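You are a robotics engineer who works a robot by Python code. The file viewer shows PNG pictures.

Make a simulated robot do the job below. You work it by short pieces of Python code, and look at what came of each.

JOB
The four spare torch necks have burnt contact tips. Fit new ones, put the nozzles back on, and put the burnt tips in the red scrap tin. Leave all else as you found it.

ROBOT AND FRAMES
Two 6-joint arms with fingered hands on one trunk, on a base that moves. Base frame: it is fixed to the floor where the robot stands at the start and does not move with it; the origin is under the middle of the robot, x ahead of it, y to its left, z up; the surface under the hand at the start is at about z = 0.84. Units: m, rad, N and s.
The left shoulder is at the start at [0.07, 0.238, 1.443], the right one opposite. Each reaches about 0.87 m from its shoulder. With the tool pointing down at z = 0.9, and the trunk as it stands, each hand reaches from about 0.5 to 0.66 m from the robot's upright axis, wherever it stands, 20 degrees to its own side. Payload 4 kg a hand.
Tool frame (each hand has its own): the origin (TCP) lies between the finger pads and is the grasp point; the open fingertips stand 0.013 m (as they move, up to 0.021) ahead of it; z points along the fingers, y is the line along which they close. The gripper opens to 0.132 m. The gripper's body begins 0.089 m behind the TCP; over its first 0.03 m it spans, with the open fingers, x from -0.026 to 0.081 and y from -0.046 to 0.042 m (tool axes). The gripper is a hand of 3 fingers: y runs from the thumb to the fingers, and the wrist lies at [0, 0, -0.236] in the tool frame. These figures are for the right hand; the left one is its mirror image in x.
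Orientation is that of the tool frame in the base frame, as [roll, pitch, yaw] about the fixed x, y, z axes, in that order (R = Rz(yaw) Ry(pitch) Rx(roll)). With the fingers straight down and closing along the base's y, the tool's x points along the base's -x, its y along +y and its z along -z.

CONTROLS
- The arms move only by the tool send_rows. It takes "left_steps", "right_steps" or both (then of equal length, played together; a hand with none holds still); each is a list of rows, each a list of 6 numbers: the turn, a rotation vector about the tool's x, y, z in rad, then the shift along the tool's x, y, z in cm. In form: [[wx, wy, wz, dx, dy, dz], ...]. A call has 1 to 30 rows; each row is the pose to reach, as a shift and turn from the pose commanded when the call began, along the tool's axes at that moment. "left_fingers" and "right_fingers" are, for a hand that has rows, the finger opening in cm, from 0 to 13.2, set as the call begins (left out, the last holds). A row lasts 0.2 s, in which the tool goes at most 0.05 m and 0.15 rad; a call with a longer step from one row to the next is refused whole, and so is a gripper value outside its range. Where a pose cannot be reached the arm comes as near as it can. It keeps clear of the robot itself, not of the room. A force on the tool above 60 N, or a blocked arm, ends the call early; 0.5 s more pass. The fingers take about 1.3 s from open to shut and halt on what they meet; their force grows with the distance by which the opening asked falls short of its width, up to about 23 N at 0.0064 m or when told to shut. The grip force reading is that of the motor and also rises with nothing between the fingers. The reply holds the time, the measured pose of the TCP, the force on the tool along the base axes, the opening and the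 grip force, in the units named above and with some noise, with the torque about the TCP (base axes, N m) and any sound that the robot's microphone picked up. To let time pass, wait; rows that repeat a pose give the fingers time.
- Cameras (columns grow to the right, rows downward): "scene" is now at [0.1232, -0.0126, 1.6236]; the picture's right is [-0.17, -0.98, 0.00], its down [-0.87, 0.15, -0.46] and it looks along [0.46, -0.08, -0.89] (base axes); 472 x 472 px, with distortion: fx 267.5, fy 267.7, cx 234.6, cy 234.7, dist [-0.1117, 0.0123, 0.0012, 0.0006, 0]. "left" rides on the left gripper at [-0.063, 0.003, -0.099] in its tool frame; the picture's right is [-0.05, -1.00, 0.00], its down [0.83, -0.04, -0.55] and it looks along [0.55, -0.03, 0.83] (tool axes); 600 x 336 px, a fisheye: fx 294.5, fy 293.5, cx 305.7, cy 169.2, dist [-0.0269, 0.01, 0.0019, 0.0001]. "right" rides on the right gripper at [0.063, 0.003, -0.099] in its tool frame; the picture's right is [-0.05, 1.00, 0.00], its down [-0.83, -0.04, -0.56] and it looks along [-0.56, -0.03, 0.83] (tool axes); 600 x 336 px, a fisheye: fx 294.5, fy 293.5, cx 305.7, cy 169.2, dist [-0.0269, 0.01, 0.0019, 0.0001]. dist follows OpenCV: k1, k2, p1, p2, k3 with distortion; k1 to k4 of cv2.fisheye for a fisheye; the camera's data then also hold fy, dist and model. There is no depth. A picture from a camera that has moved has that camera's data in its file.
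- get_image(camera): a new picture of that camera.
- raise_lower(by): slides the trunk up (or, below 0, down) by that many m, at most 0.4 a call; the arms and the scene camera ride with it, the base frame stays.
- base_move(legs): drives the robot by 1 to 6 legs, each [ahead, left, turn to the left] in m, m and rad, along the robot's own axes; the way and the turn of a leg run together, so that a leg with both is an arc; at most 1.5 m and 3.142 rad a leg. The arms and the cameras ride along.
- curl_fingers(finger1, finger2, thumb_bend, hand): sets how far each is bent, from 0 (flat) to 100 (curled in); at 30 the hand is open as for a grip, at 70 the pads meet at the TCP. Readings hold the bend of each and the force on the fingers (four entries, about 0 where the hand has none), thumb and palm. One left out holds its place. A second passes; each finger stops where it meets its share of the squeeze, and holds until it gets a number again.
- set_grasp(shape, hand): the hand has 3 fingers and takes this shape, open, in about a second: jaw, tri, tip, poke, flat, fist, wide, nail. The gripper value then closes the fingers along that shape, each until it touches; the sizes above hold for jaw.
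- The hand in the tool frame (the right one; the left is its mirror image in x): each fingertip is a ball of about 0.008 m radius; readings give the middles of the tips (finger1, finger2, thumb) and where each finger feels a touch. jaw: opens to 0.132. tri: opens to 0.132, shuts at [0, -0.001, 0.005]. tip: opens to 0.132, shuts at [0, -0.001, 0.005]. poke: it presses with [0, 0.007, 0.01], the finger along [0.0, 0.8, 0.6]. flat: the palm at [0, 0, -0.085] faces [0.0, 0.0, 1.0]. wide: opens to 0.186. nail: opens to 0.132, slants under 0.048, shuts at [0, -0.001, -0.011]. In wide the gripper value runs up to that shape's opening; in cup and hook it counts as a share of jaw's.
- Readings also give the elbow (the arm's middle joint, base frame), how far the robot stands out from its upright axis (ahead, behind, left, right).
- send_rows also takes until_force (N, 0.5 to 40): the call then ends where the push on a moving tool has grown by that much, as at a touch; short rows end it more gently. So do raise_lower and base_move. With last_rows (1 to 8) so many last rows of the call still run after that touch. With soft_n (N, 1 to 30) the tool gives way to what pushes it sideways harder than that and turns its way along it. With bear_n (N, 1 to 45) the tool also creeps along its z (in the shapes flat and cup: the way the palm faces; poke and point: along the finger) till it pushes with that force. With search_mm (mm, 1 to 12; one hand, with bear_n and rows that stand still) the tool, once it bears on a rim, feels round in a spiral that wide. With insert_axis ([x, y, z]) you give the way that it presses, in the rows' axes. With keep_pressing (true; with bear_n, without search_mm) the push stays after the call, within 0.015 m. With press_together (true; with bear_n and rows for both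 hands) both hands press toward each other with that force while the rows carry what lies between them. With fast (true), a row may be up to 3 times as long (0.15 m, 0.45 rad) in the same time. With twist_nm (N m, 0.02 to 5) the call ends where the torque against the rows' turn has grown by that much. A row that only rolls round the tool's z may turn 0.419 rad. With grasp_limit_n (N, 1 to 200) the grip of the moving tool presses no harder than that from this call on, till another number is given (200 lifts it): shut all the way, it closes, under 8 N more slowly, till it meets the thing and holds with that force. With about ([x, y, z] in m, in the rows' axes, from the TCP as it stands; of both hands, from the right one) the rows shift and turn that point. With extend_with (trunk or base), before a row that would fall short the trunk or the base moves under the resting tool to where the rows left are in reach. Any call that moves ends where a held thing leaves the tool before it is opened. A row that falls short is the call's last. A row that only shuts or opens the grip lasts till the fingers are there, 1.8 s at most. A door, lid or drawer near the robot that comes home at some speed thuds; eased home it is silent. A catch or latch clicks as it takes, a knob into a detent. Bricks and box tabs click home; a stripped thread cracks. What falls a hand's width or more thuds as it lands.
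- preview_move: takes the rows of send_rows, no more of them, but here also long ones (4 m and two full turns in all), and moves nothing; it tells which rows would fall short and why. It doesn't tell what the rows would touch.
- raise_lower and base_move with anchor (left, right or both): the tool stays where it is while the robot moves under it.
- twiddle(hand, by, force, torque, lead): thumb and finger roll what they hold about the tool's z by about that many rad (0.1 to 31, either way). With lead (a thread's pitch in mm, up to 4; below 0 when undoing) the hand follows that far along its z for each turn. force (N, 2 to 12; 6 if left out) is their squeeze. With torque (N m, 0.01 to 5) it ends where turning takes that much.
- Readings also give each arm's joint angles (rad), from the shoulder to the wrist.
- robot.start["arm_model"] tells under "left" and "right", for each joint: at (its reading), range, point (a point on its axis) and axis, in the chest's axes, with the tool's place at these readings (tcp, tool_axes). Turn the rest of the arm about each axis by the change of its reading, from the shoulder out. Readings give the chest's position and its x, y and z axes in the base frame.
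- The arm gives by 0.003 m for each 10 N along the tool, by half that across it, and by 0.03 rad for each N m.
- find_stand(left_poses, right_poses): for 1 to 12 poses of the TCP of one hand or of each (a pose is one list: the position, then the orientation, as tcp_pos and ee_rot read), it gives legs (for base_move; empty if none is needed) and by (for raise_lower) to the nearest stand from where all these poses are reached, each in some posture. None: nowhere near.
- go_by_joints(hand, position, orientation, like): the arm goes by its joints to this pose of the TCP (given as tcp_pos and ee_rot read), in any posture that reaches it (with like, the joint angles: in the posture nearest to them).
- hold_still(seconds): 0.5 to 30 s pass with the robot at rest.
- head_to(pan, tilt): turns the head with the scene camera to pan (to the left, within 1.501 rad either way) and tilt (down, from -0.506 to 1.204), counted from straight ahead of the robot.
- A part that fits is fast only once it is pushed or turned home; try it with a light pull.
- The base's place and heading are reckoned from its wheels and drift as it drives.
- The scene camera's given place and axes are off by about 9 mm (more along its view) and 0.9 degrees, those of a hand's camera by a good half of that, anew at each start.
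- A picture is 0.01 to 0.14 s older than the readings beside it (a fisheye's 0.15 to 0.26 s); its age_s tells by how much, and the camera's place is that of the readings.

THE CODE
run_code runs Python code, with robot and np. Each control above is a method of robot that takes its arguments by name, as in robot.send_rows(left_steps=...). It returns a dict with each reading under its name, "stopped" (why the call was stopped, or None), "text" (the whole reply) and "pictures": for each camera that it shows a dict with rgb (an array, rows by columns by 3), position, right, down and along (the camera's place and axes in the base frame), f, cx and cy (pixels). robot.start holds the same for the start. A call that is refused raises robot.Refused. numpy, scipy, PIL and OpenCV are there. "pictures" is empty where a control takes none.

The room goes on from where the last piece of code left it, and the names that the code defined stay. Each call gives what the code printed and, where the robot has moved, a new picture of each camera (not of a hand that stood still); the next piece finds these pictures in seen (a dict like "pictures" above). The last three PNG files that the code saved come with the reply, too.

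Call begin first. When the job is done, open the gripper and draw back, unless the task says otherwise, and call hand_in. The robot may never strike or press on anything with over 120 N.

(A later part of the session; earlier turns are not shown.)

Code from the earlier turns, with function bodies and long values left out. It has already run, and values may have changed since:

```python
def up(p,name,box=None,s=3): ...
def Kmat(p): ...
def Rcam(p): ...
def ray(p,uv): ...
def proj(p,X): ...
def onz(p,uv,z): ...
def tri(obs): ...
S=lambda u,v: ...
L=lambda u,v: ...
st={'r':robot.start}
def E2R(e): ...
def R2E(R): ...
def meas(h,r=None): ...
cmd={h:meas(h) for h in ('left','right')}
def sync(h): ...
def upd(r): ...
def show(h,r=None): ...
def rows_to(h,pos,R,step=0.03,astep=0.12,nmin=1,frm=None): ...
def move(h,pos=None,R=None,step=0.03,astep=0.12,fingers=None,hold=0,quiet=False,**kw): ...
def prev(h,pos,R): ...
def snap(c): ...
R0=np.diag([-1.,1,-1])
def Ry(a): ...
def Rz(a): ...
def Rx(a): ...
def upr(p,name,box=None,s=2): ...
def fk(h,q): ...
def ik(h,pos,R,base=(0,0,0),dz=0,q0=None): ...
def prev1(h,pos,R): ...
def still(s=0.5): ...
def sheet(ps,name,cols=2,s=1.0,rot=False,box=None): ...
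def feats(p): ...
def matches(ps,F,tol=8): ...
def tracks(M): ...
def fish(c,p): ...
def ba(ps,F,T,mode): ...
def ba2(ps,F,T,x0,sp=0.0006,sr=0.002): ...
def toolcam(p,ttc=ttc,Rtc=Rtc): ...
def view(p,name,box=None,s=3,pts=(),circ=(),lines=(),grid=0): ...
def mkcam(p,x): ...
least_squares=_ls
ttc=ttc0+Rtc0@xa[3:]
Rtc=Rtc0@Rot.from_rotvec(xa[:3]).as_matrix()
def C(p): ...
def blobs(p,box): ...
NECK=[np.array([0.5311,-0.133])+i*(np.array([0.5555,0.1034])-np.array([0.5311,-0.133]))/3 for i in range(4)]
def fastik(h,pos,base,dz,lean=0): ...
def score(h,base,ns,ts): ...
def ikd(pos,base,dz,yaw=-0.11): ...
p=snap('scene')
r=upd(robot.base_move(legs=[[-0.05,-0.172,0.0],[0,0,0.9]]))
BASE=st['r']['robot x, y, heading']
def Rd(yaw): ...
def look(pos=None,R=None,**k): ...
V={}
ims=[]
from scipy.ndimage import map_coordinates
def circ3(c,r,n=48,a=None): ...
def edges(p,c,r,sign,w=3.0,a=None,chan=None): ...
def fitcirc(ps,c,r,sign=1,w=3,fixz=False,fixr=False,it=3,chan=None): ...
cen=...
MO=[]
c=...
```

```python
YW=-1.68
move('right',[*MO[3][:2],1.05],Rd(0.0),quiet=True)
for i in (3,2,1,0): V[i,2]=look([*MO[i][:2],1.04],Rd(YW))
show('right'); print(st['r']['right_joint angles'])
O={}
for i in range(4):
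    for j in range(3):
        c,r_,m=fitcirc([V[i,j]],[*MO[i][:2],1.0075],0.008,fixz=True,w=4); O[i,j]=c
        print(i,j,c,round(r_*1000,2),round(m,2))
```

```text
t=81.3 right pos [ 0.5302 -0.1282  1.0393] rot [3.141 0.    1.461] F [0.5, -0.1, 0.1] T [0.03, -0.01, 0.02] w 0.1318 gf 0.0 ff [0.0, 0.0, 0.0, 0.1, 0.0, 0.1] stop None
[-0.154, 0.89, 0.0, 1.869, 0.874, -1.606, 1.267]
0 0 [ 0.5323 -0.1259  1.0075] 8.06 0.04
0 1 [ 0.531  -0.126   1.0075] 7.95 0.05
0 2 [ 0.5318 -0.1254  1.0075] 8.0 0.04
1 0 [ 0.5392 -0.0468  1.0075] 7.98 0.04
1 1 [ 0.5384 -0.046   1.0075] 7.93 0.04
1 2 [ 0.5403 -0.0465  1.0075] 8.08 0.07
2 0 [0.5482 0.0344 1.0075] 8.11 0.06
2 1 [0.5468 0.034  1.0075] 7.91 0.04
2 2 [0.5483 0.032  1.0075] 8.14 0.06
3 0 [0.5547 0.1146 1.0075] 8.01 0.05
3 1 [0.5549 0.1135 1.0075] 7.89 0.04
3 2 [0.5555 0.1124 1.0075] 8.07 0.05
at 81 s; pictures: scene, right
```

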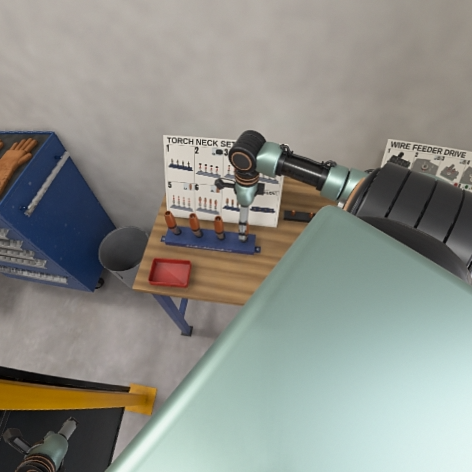

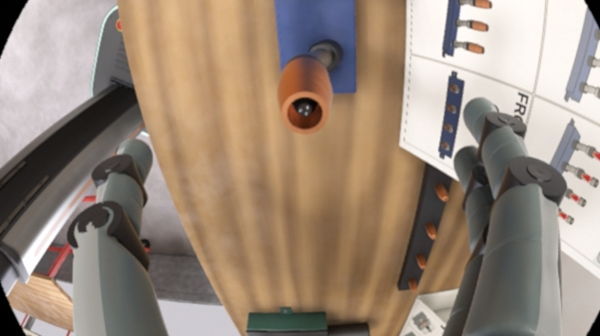

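```python
Om=np.array([np.mean([O[i,j] for j in range(3)],0) for i in range(4)])
A_=np.polyfit(np.arange(4),Om,1); NK=np.array([A_[0]*i+A_[1] for i in range(4)]); print(NK,np.linalg.norm(A_[0]))
def TC(p): return toolcam(p,ttc,Rtc)
def w2t(p,X): t,R=p['tool']; return R.T@(np.array(X)-t)
def mouth_tool(p,X):
    g=w2t(p,X); c,r_,m=fitcirc([TC(p)],g,0.008,fixz=True,w=4); return c,r_,m
def rel(d,**k):  # shift along tool axes
    p0,Rr=cmd['right']; return move('right',p0+Rr@np.array(d,float),**k)
move('right',[*NK[0][:2],1.03],Rd(YW),fingers=4.6,hold=5)
for k in range(2):
    p=look(); c,r_,m=mouth_tool(p,NK[0]); print(c,r_,m)
    if np.hypot(*c[:2])<0.0005: break
    rel([c[0],c[1],0])
print(st['r']['right_fingertips'])
rel([0,0,0.052],step=0.01,until_force=4)
p=look(); c,r_,m=mouth_tool(p,NK[0]); print(c,r_,m); up(p,'a.png',None,2)
```

```text
[[ 0.5317 -0.126   1.0075]
 [ 0.5395 -0.0462  1.0075]
 [ 0.5474  0.0336  1.0075]
 [ 0.5552  0.1133  1.0075]] 0.08015200572615816
t=82.9 right pos [ 0.5314 -0.1275  1.0309] rot [3.141 0.    1.461] F [-0.7, 0.4, 0.7] T [0.01, 0.03, -0.01] w 0.0539 gf 9.3 ff [0.1, 0.0, 0.1, 0.1, 0.0, 0.0] stop None
[0.0015 0.0006 0.0234] 0.008110700543750573 0.028999777216786628
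t=84.0 right pos [ 0.5327 -0.1268  1.0299] rot [3.141 0.    1.461] F [-0.3, 0.4, -0.1] T [0.01, 0.01, 0.01] w 0.0463 gf 0.0 ff [0.0, 0.0, 0.1, 0.0, 0.1, 0.0] stop None
[ 0.0005 -0.0005  0.0225] 0.008032090792848003 0.04019076852918892
t=84.9 right pos [ 0.5327 -0.1266  1.03  ] rot [3.141 0.    1.461] F [0.5, -0.6, 0.2] T [-0.03, -0.01, 0.03] w 0.0463 gf 0.1 ff [0.1, 0.1, 0.1, 0.0, 0.1, 0.0] stop None
[[0.0121, 0.031, 0.005], [-0.0126, 0.0308, 0.0056], [0.0007, -0.0322, 0.0042]]
t=87.4 right pos [ 0.5327 -0.1255  0.9789] rot [3.141 0.    1.461] F [0.7, -0.4, 0.1] T [0.01, -0.03, 0.0] w 0.0463 gf 0.1 ff [0.0, 0.1, 0.0, 0.0, 0.1, 0.0] stop None
[-0.0004  0.0004 -0.0284] 0.008220546689419236 0.030369710717730036
at 88 s; pictures: scene, right, a.png
```

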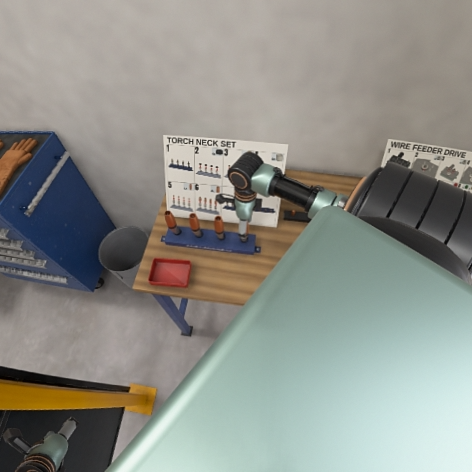

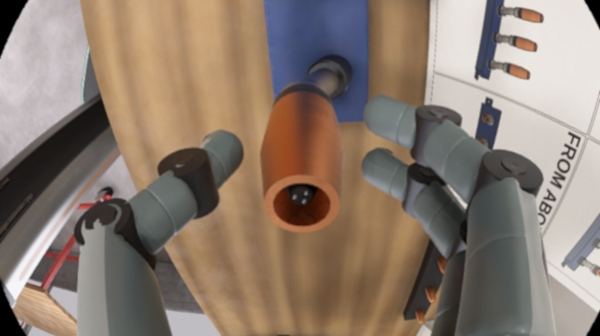

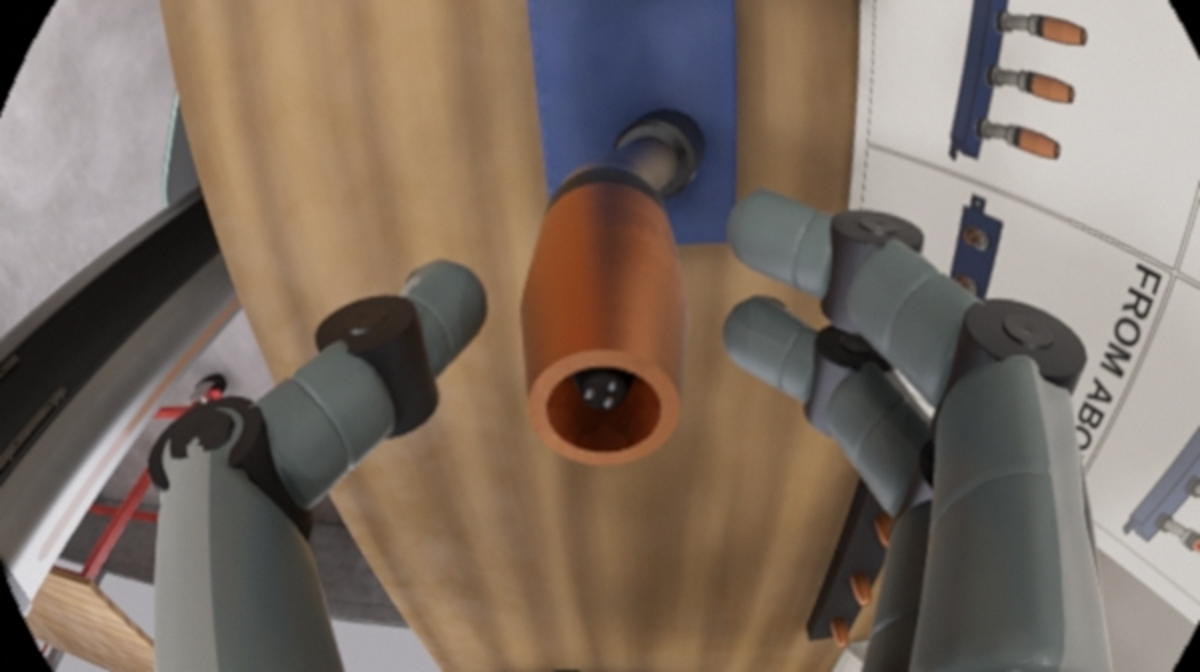

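```python
def grip(cm,n=6,**k):
    z=[[0.]*6]*n
    r=upd(robot.send_rows(right_steps=z,right_fingers=cm,**k)); show('right'); print('  tips',r['right_fingertips'],r['right_bend'])
    if r['stopped']: sync('right')
    return r
def extra(r):
    for l in r['text'].split('\n'):
        if not l.startswith(('left_','right_tcp','right_ee','right_ft','right_gr','right_sh','right_bend','right_finger ','right_fingertips','right_joint a','right_elbow','right joints','trunk','robot x','stands','chest','head','time')): print('  >',l)
r=grip(0,8); extra(r)
p=look(); print(mouth_tool(p,NK[0])); up(p,'a.png',None,2)
r=rel([0,0,-0.008],step=0.002,until_force=14,hold=2); extra(r)
p=look(); show('right'); up(p,'b.png',None,2)
```

```text
t=90.9 right pos [ 0.5305 -0.1261  0.9778] rot [3.141 0.    1.461] F [-2.7, 0.2, 0.2] T [-0.04, -0.02, 0.07] w 0.0219 gf 23.0 ff [11.4, 9.9, 0.0, 0.0, 22.4, 0.1] stop None
  tips [[0.0111, 0.0178, 0.0048], [-0.0122, 0.0183, 0.0054], [0.0003, -0.0203, 0.004]] [64.0, 64.0, 63.0]
  > right_mean force: [-1.49, 0.17, 0.17]
  > right_touch: [[0.0072, 0.0142, 0.0049], [-0.0082, 0.0135, 0.0048], [-0.0005, -0.0135, 0.0046]]
(array([ 0.0005,  0.003 , -0.0297]), np.float64(0.008099381254741928), np.float64(0.09127010915399754))
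t=93.1 right pos [ 0.5316 -0.1264  0.9818] rot [-3.141  0.002  1.461] F [-1.8, 2.2, -11.3] T [0.0, 0.01, 0.02] w 0.0215 gf 23.4 ff [10.9, 9.7, 0.1, 0.0, 20.6, 0.1] stop None
  > right_mean force: [-2.1, 1.26, -11.15]
  > right_touch: [[0.0086, 0.0134, 0.0048], [-0.0083, 0.0142, 0.0047], [0.0008, -0.0144, 0.004]]
t=93.9 right pos [ 0.5317 -0.1263  0.982 ] rot [-3.141  0.     1.461] F [-2.2, 0.4, -11.1] T [0.01, 0.03, 0.03] w 0.0212 gf 22.7 ff [11.5, 9.7, 0.0, 0.0, 21.1, 0.0] stop None
at 94 s; pictures: scene, right, a.png, b.png
```

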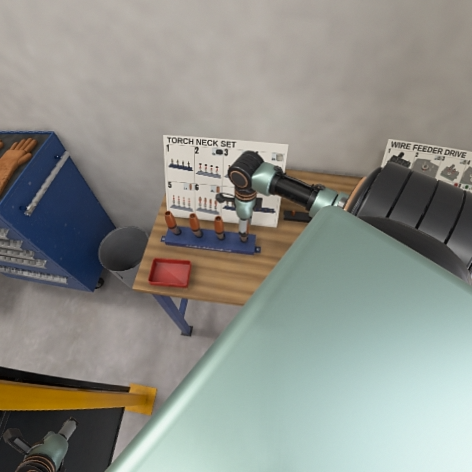

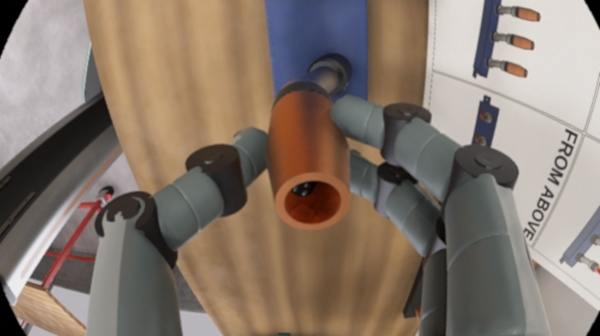

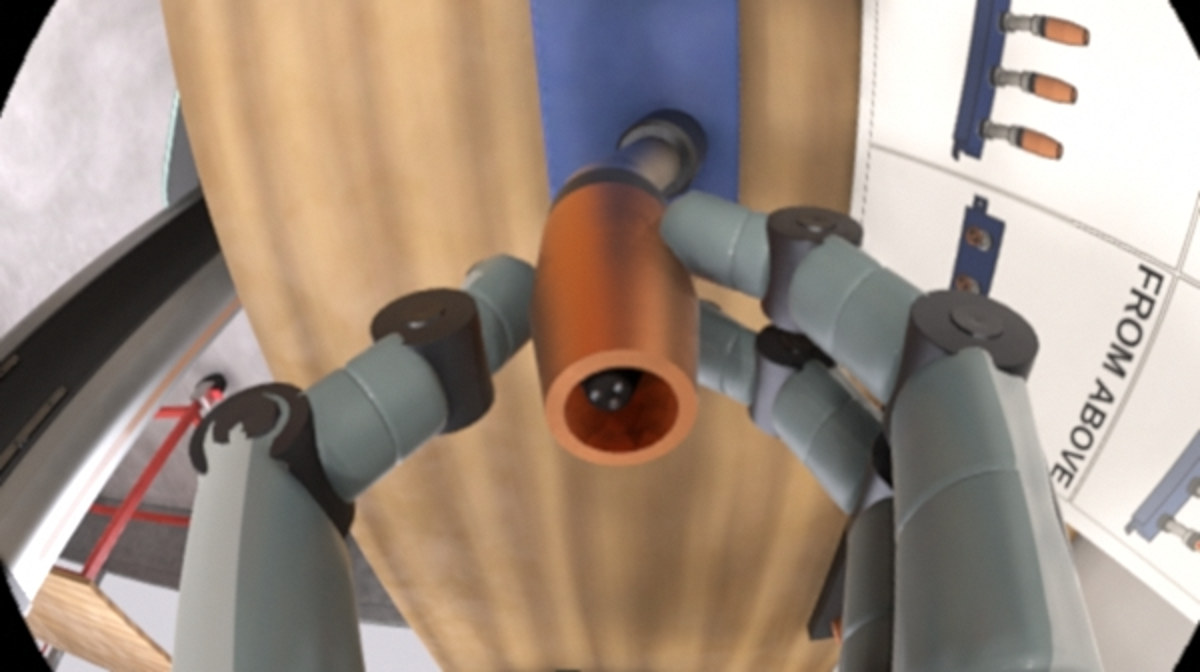

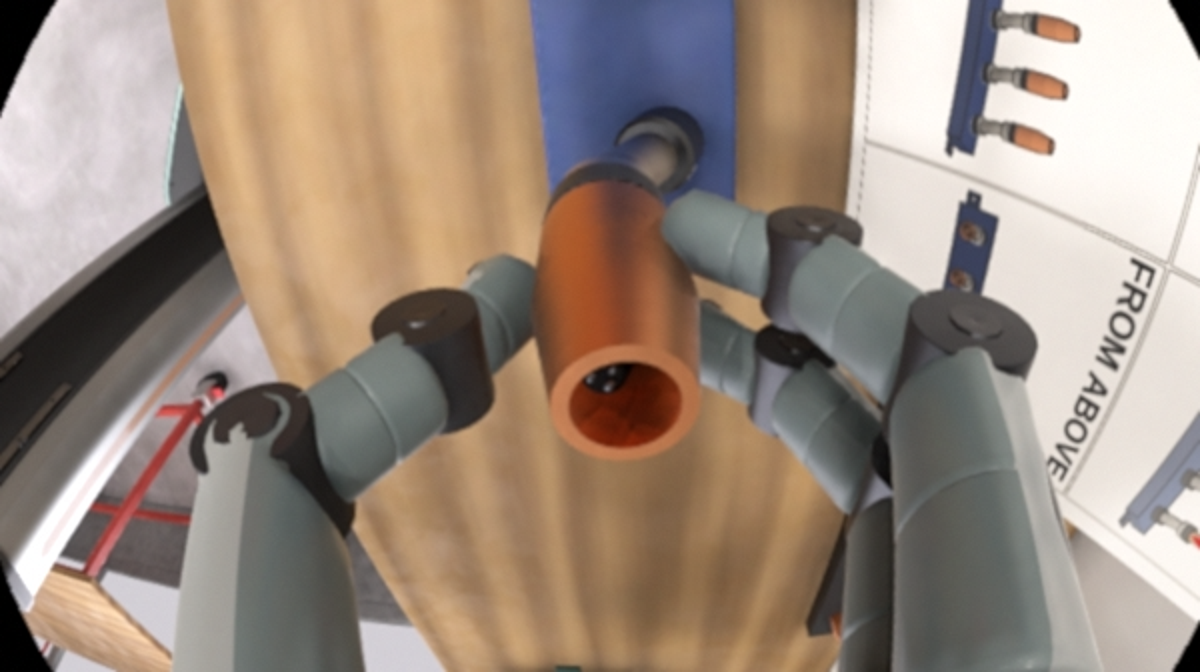

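```python
for k in range(3):
    r=rel([0,0,-0.008],step=0.002,until_force=12,hold=2); extra(r)
    if r['stopped']: break
p=look(); show('right'); up(p,'b.png',None,2)
```

```text
t=95.4 right pos [ 0.5308 -0.1264  0.9955] rot [3.141 0.    1.461] F [-1.5, -1.1, -1.1] T [0.0, 0.04, 0.0] w 0.0214 gf 23.2 ff [13.1, 11.3, 0.0, 0.0, 22.4, 0.0] stop None
  > right_mean force: [-1.42, -0.39, -0.62]
  > right_touch: [[0.0082, 0.0139, 0.0042], [-0.0082, 0.0146, 0.005], [-0.0001, -0.0135, 0.0047]]
  > heard: pop
t=97.0 right pos [ 0.5324 -0.1253  1.0026] rot [3.141 0.    1.461] F [-0.3, -0.8, -0.4] T [0.01, 0.0, 0.01] w 0.0216 gf 22.5 ff [12.8, 12.2, 0.0, 0.1, 21.9, 0.0] stop None
  > right_mean force: [-0.4, 0.46, -0.77]
  > right_touch: [[0.008, 0.0135, 0.0054], [-0.008, 0.0142, 0.005], [0.0005, -0.0141, 0.0042]]
t=98.6 right pos [ 0.5332 -0.1255  1.0105] rot [3.141 0.    1.461] F [0.0, -0.4, -1.5] T [-0.01, 0.02, 0.0] w 0.0216 gf 23.6 ff [12.8, 12.4, 0.0, 0.0, 21.9, 0.0] stop None
  > right_mean force: [0.31, -0.19, -0.46]
  > right_touch: [[0.007, 0.0135, 0.0048], [-0.008, 0.0141, 0.0051], [0.0003, -0.0144, 0.004]]
t=99.2 right pos [ 0.5333 -0.1255  1.0106] rot [3.141 0.    1.461] F [0.8, 0.2, -0.4] T [-0.03, -0.03, 0.0] w 0.0216 gf 23.0 ff [12.8, 12.4, 0.1, 0.0, 21.9, 0.0] stop None
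at 99 s; pictures: scene, right, b.png
```

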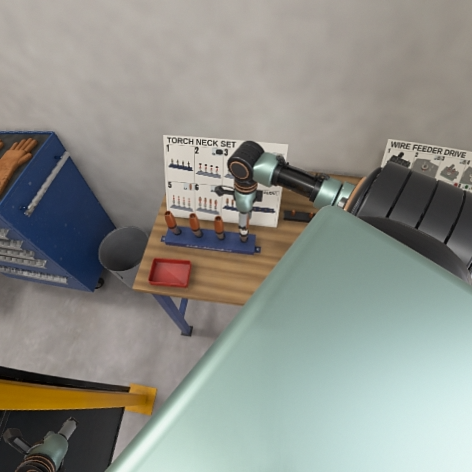

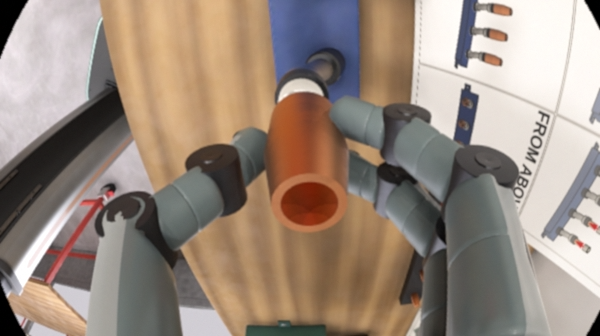

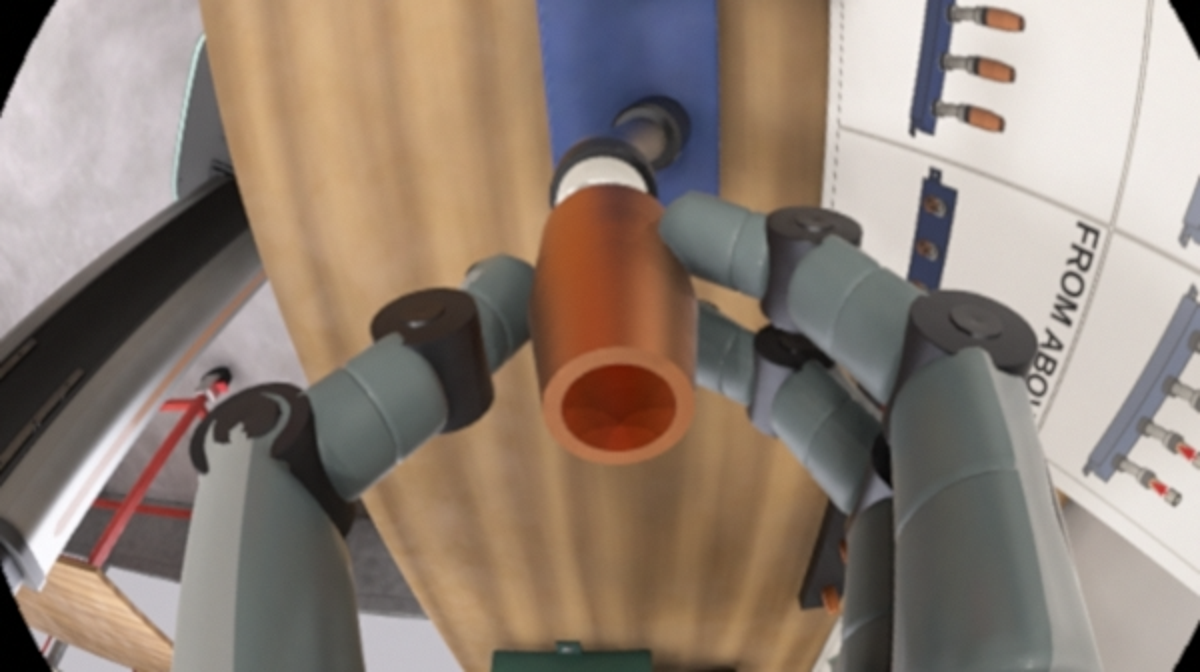

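```python
r=rel([0,0,-0.045],step=0.008,until_force=5); extra(r)
p=look(); up(p,'a.png',None,2)
PARK=np.array([0.43,-0.09])
for z in (1.05,0.95,0.87): print(ikd([*PARK,z],BASE,0.048,YW))
print(prev('right',[*PARK,1.0],Rd(YW)))
```

```text
t=101.4 right pos [ 0.5329 -0.1259  1.0546] rot [3.141 0.    1.46 ] F [-0.8, -0.3, -0.9] T [0.03, 0.03, 0.01] w 0.0216 gf 23.2 ff [13.0, 12.5, 0.1, 0.0, 21.7, 0.0] stop None
  > right_touch: [[0.0077, 0.0134, 0.0047], [-0.0081, 0.014, 0.0048], [0.0008, -0.0133, 0.0032]]
[-0.1908  0.5791  0.      2.1318  0.5945 -1.8536  1.3414]
[-0.2251  0.3918  0.      1.8736  0.3826 -1.629   1.1475]
[-0.1894  0.29    0.      1.6023  0.2886 -1.4142  1.0423]
every row is in reach
right fingertips at the last pose, as now bent (base frame): [[0.45, -0.082, 0.996], [0.446, -0.105, 0.995], [0.411, -0.089, 0.996]]
at 102 s; pictures: scene, right, a.png
```

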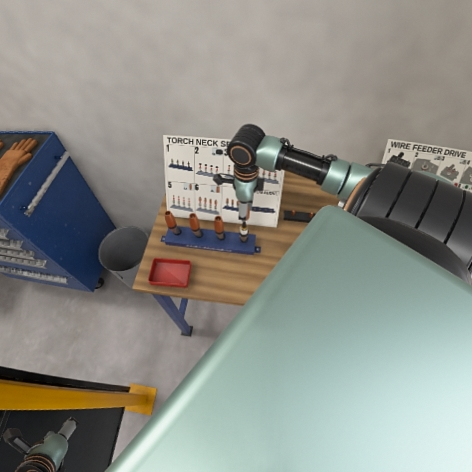

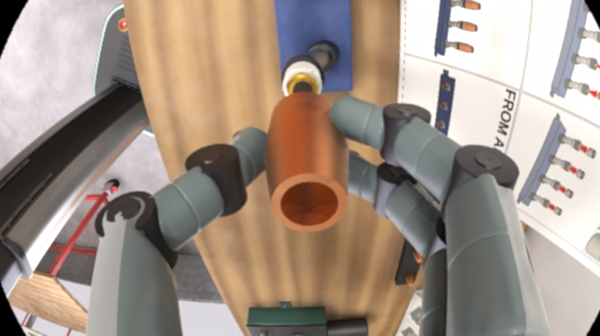

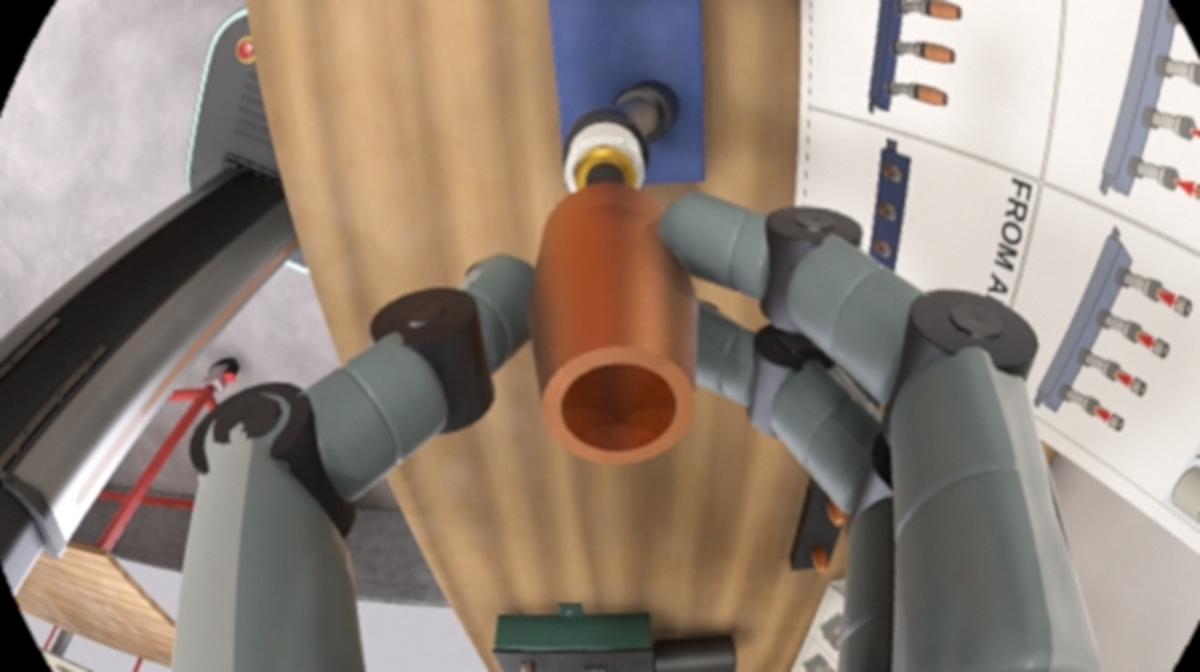

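```python
move('right',[*PARK,1.05],Rd(YW))
move('right',[*PARK,0.885],Rd(YW))
p=look(); up(p,'a.png',None,2)
r=rel([0,0,0.025],step=0.002,until_force=3); extra(r)
still(); show('right')
```

```text
t=103.4 right pos [ 0.4297 -0.0927  1.0523] rot [ 3.138 -0.001  1.46 ] F [0.0, 0.2, -1.8] T [-0.01, 0.0, 0.01] w 0.0216 gf 23.5 ff [13.2, 12.4, 0.0, 0.0, 21.6, 0.0] stop None
t=105.2 right pos [ 0.4284 -0.0924  0.8859] rot [ 3.14  -0.001  1.46 ] F [-0.3, 0.0, -1.3] T [0.03, 0.04, -0.02] w 0.0212 gf 22.9 ff [14.4, 12.1, 0.0, 0.1, 21.7, 0.0] stop None
t=108.8 right pos [ 0.4302 -0.0906  0.8659] rot [ 3.138 -0.001  1.46 ] F [-0.4, 0.6, 1.1] T [0.02, -0.01, -0.02] w 0.0213 gf 22.9 ff [14.7, 12.5, 0.0, 0.0, 21.9, 0.0] stop stopped in row 13 (right hand): the force on the tool changed by as much as was asked; the commanded pose now lies on the row's line, as far along as the tool got
  > right_touch: [[0.0075, 0.0145, 0.0047], [-0.0076, 0.0132, 0.0049], [0.0005, -0.0149, 0.0039]]
  > stopped in row 13 (right hand): the force on the tool changed by as much as was asked; the commanded pose now lies on the row's line, as far along as the tool got
t=109.4 right pos [ 0.4302 -0.0906  0.866 ] rot [ 3.138 -0.001  1.46 ] F [0.1, -0.8, 0.6] T [-0.01, -0.03, -0.01] w 0.0213 gf 23.3 ff [14.7, 12.5, 0.0, 0.0, 22.0, 0.0] stop None
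at 109 s; pictures: scene, right, a.png
```

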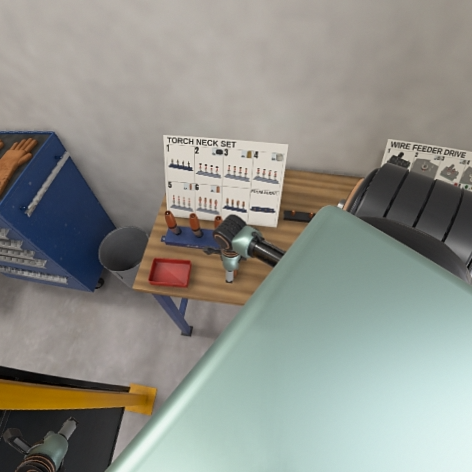

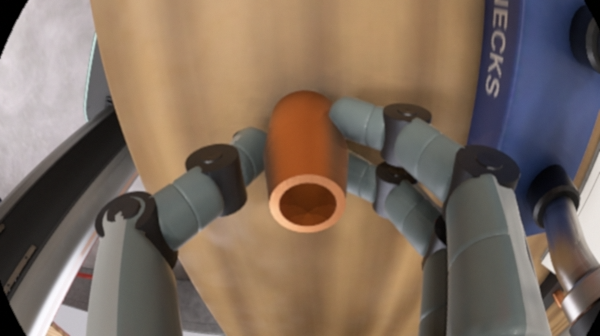

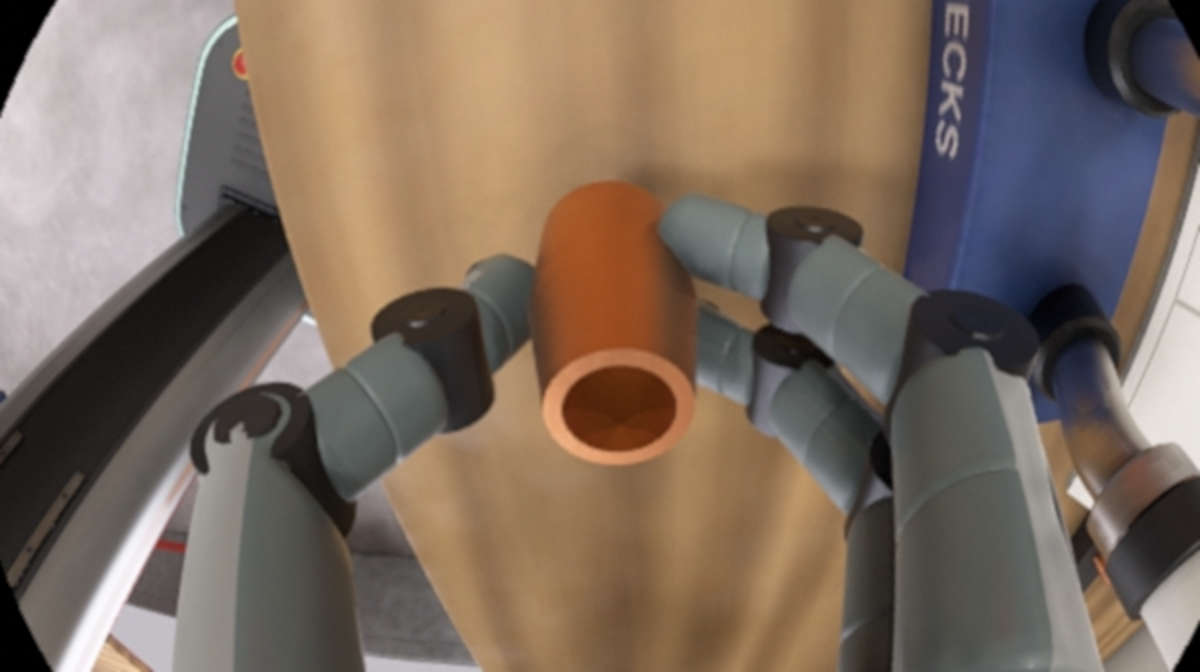

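```python
r=grip(4.6,6); extra(r)
p=look(); print(mouth_tool(p,[*PARK,0.8955])); up(p,'a.png',None,2)
rel([0,0,-0.06],step=0.015)
p=look(); c,r_,m=mouth_tool(p,[*PARK,0.8955]); print(c,r_,m,p['tool'][0]+p['tool'][1]@c)
move('right',[*PARK,1.04],Rd(YW))
move('right',[*NK[0][:2],1.04],Rd(YW))
r=upd(robot.set_grasp(shape='tip',hand='right')); extra(r); print(r['right_fingertips'])
r=grip(3.0,7)
p=look(); up(p,'b.png',None,2)
```

```text
t=111.5 right pos [ 0.4303 -0.0906  0.8659] rot [ 3.14  -0.001  1.46 ] F [0.3, 0.1, -0.8] T [-0.01, -0.01, 0.01] w 0.0464 gf 0.1 ff [0.0, 0.0, 0.0, 0.0, 0.1, 0.1] stop None
  tips [[0.0121, 0.0297, 0.0049], [-0.0114, 0.0315, 0.0047], [0.0006, -0.0324, 0.0037]] [56.0, 56.0, 56.0]
  > right_mean force: [0.13, -0.23, 0.21]
(array([ 0.0011,  0.0014, -0.0296]), np.float64(0.008105507155115712), np.float64(0.019463770288088468))
t=113.9 right pos [ 0.4297 -0.0906  0.9265] rot [ 3.14  -0.001  1.46 ] F [-0.5, -0.8, -0.6] T [0.02, 0.01, -0.01] w 0.0464 gf 0.0 ff [0.0, 0.0, 0.0, 0.0, 0.0, 0.1] stop None
[ 0.0016 -0.0004  0.031 ] 0.00808881413746797 0.0273465035238174 [ 0.4296 -0.089   0.8955]
t=115.7 right pos [ 0.4303 -0.0907  1.0405] rot [ 3.138 -0.002  1.458] F [0.0, -0.1, 0.2] T [0.01, 0.03, 0.01] w 0.0464 gf 0.1 ff [0.0, 0.1, 0.1, 0.1, 0.1, 0.0] stop None
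t=117.1 right pos [ 0.5341 -0.1272  1.0405] rot [-3.139  0.     1.461] F [-0.5, -0.3, 0.0] T [0.01, -0.01, -0.02] w 0.0464 gf 0.1 ff [0.0, 0.0, 0.0, 0.0, 0.0, 0.0] stop None
[[0.0119, 0.0728, 0.0059], [-0.0115, 0.073, 0.0065], [0.0002, -0.0743, 0.0053]]
t=122.1 right pos [ 0.5325 -0.1274  1.0387] rot [-3.137  0.     1.461] F [0.1, 0.3, 0.4] T [-0.03, 0.0, -0.01] w 0.03 gf 0.1 ff [0.1, 0.0, 0.1, 0.1, 0.1, 0.0] stop None
  tips [[0.0118, 0.0216, 0.0046], [-0.0126, 0.0225, 0.0052], [0.0003, -0.0236, 0.0041]] [61.0, 61.0, 61.0]
at 123 s; pictures: scene, right, a.png, b.png
```

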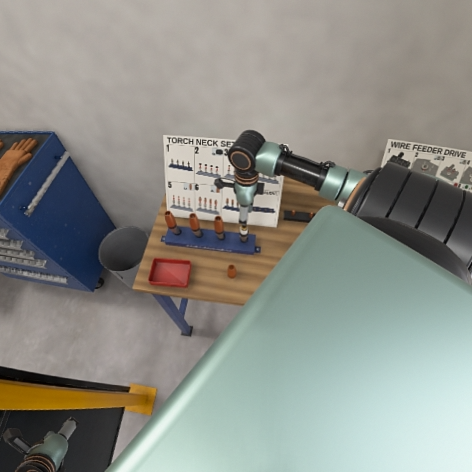

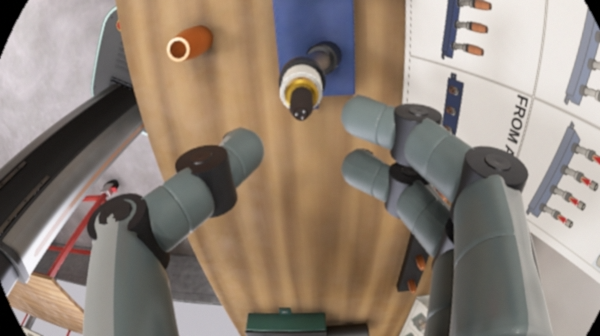

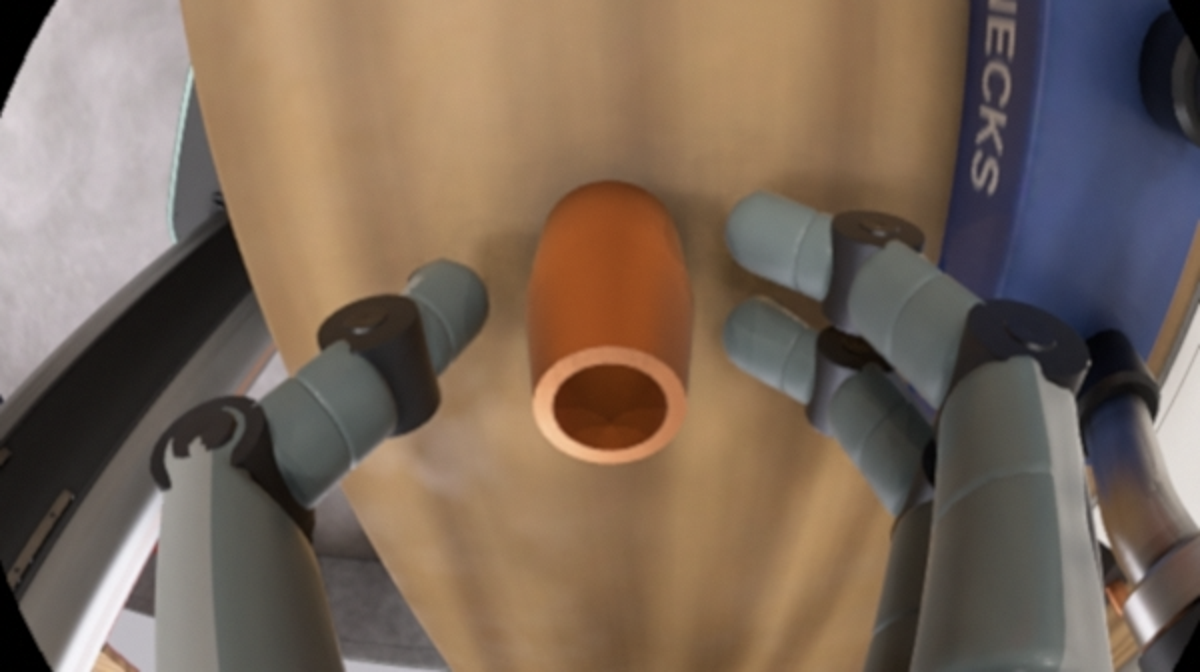

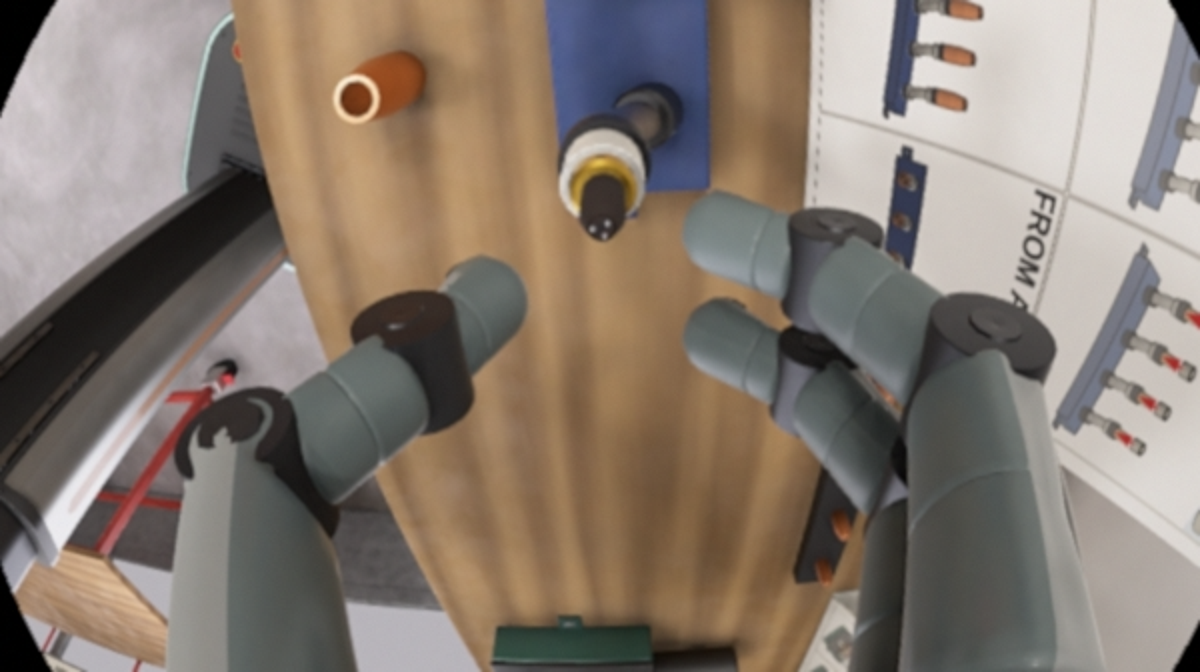

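```python
ims=[]
pn=p
for sh in ('tip','nail','tri'):
    if sh!='tip': r=upd(robot.set_grasp(shape=sh,hand='right'))
    for w in (1.5,0):
        r=grip(w,8); p=look(); ims.append(np.array(view(p,None,(190,50,430,250),2.2)))
sheet(ims,'a.png',3)
view(pn,'b.png',(260,40,350,130),10,grid=10)
```

```text
t=125.3 right pos [ 0.5324 -0.1274  1.0387] rot [-3.137  0.     1.461] F [-0.1, 0.0, 0.1] T [0.0, 0.0, 0.02] w 0.0132 gf 0.0 ff [0.0, 0.1, 0.0, 0.0, 0.1, 0.0] stop None
  tips [[0.0122, 0.015, 0.0044], [-0.0117, 0.0146, 0.0057], [-0.0001, -0.0158, 0.0042]] [66.0, 66.0, 66.0]
t=128.4 right pos [ 0.5324 -0.1274  1.0387] rot [-3.137  0.001  1.461] F [0.4, -0.2, 0.8] T [0.01, 0.02, 0.01] w 0.0001 gf 23.2 ff [0.0, 0.1, 0.1, 0.0, 0.0, 0.1] stop None
  tips [[0.0117, 0.0032, 0.0055], [-0.0125, 0.0031, 0.0033], [0.0, -0.0016, 0.0029]] [72.0, 72.0, 70.0]
t=134.3 right pos [ 0.5324 -0.1274  1.0387] rot [-3.137  0.     1.461] F [0.4, -0.1, -1.2] T [-0.01, -0.02, 0.01] w 0.0153 gf 0.1 ff [0.1, 0.0, 0.0, 0.0, 0.0, 0.0] stop None
  tips [[0.0119, 0.0154, -0.0102], [-0.0116, 0.0153, -0.0108], [0.0001, -0.0176, -0.0118]] [71.0, 71.0, 55.0]
t=137.6 right pos [ 0.5324 -0.1274  1.0387] rot [-3.137  0.001  1.461] F [0.4, -0.2, 0.3] T [-0.01, 0.01, 0.0] w 0.0 gf 22.7 ff [0.0, 0.1, 0.0, 0.0, 0.0, 0.0] stop None
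  tips [[0.0115, 0.0023, -0.0122], [-0.0116, 0.0021, -0.0127], [0.0, -0.0044, -0.0138]] [78.0, 78.0, 89.0]
t=143.6 right pos [ 0.5324 -0.1274  1.0387] rot [-3.137  0.     1.461] F [-0.6, 0.4, 0.0] T [0.0, 0.0, 0.0] w 0.0163 gf 0.0 ff [0.1, 0.1, 0.1, 0.0, 0.0, 0.0] stop None
  tips [[0.0116, 0.0149, 0.0055], [-0.0124, 0.015, 0.005], [0.0008, -0.0175, 0.0044]] [66.0, 66.0, 65.0]
t=146.3 right pos [ 0.5324 -0.1274  1.0387] rot [-3.137  0.001  1.461] F [-0.2, 0.1, 0.4] T [0.01, 0.01, -0.02] w 0.0 gf 23.4 ff [0.0, 0.0, 0.0, 0.1, 0.0, 0.1] stop None
  tips [[0.0119, 0.0021, 0.0026], [-0.0123, 0.0022, 0.0042], [-0.0002, -0.0014, 0.0019]] [73.0, 73.0, 71.0]
at 147 s; pictures: scene, right, a.png, b.png
```

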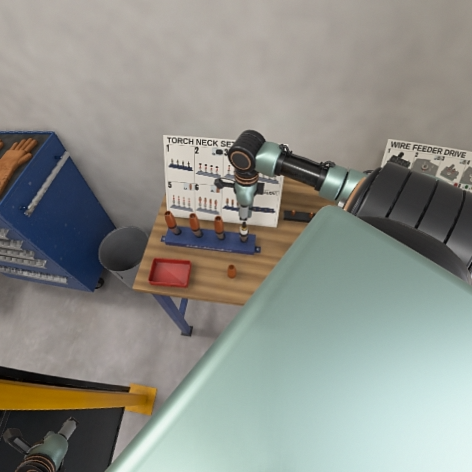

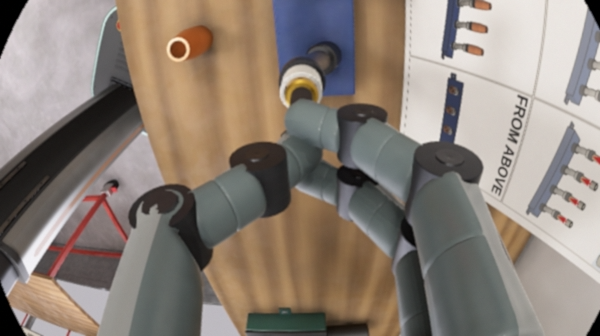

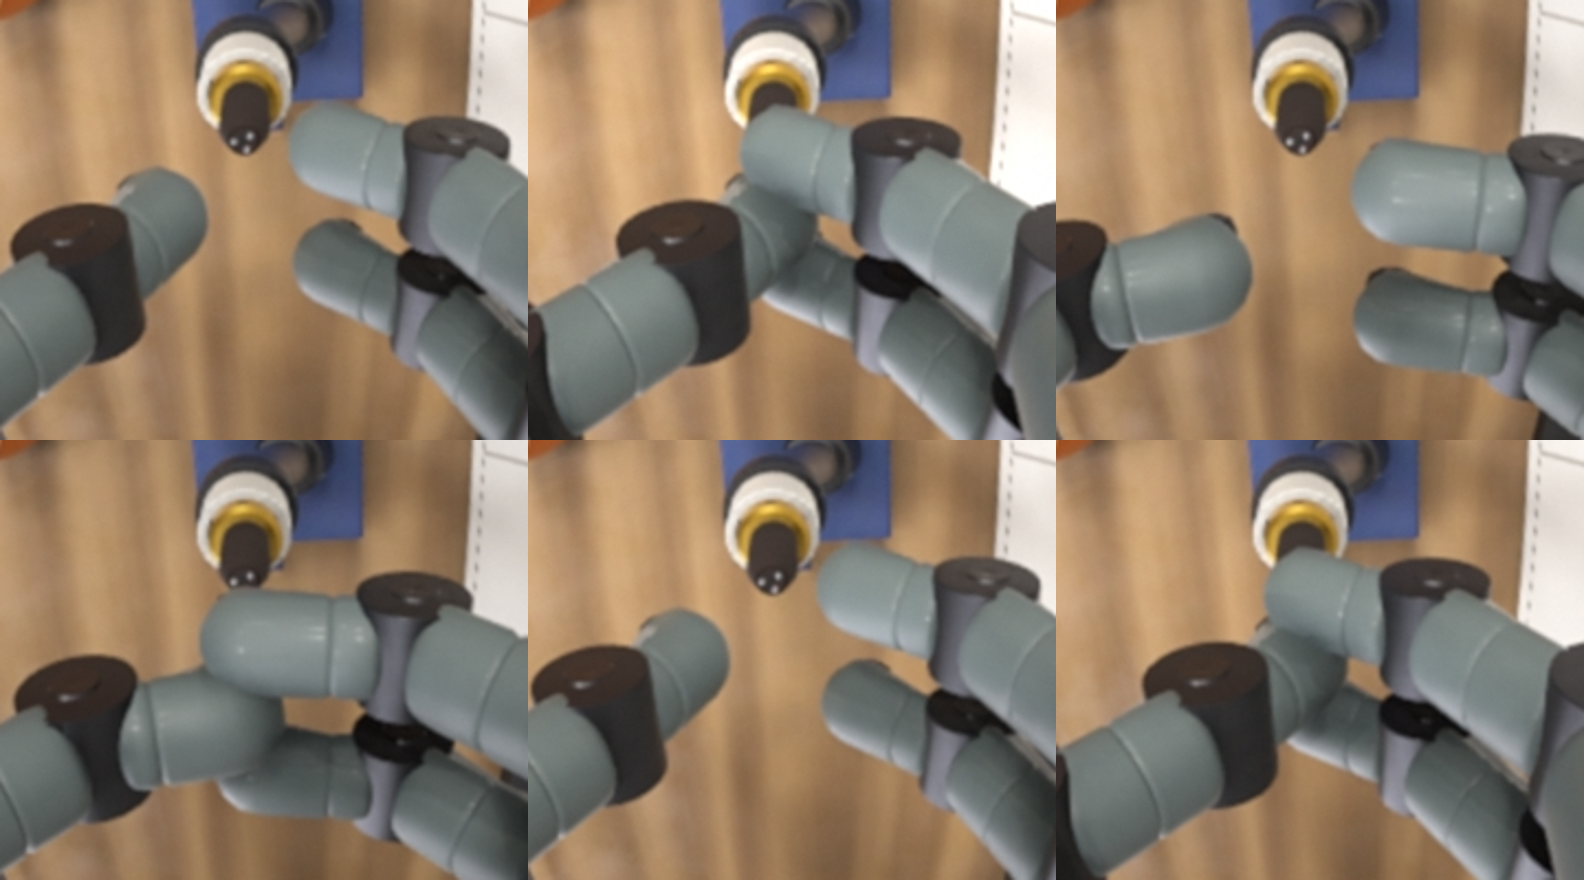

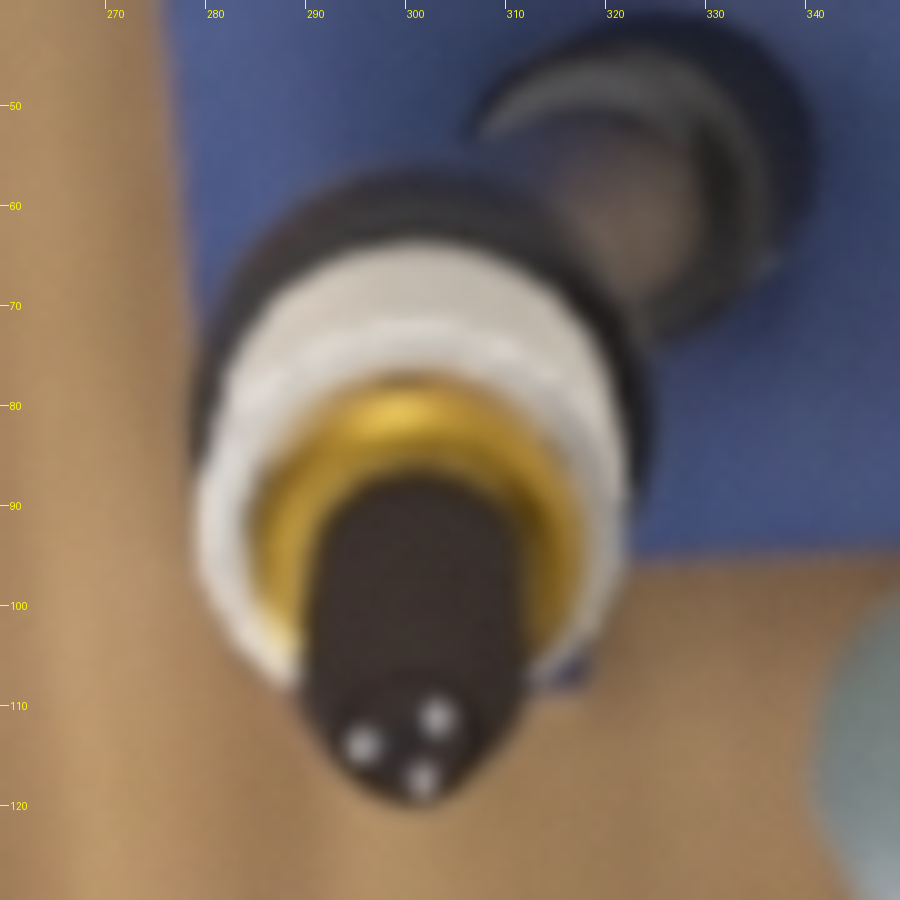

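```python
r=upd(robot.set_grasp(shape='tip',hand='right'))
move('right',[0.49,-0.126,1.05],Rd(0.0),fingers=7)
print(ik('right',[0.48,-0.126,0.985],Ry(-0.55)@Rd(0),BASE,0.048,st['r']['right_joint angles']))
ps=look([0.48,-0.126,0.985],Ry(-0.55)@Rd(0)); show('right')
ax=[proj(ps,[*NK[0][:2],z]) for z in np.arange(0.94,1.011,0.01)]
u=ax[4]; view(ps,'a.png',(int(u[0])-70,int(u[1])-90,int(u[0])+70,int(u[1])+80),6,pts=ax,grid=10)
```

```text
t=151.1 right pos [ 0.4905 -0.1271  1.0487] rot [-3.14  -0.002 -3.14 ] F [-0.3, 0.5, -0.5] T [-0.02, -0.04, 0.01] w 0.0708 gf 0.1 ff [0.0, 0.0, 0.0, 0.1, 0.0, 0.1] stop None
(array([-0.4586,  0.3191,  0.    ,  2.0818, -0.2056, -1.3499, -0.4452]), np.float64(9.651631813985843e-11), array([-0.0409, -0.3378, -0.2857]))
t=153.7 right pos [ 0.4801 -0.127   0.9854] rot [3.134 0.548 3.14 ] F [-0.2, 0.2, 0.8] T [0.02, -0.01, -0.01] w 0.0708 gf 0.1 ff [0.1, 0.0, 0.1, 0.1, 0.0, 0.1] stop None
at 154 s; pictures: scene, right, a.png
```

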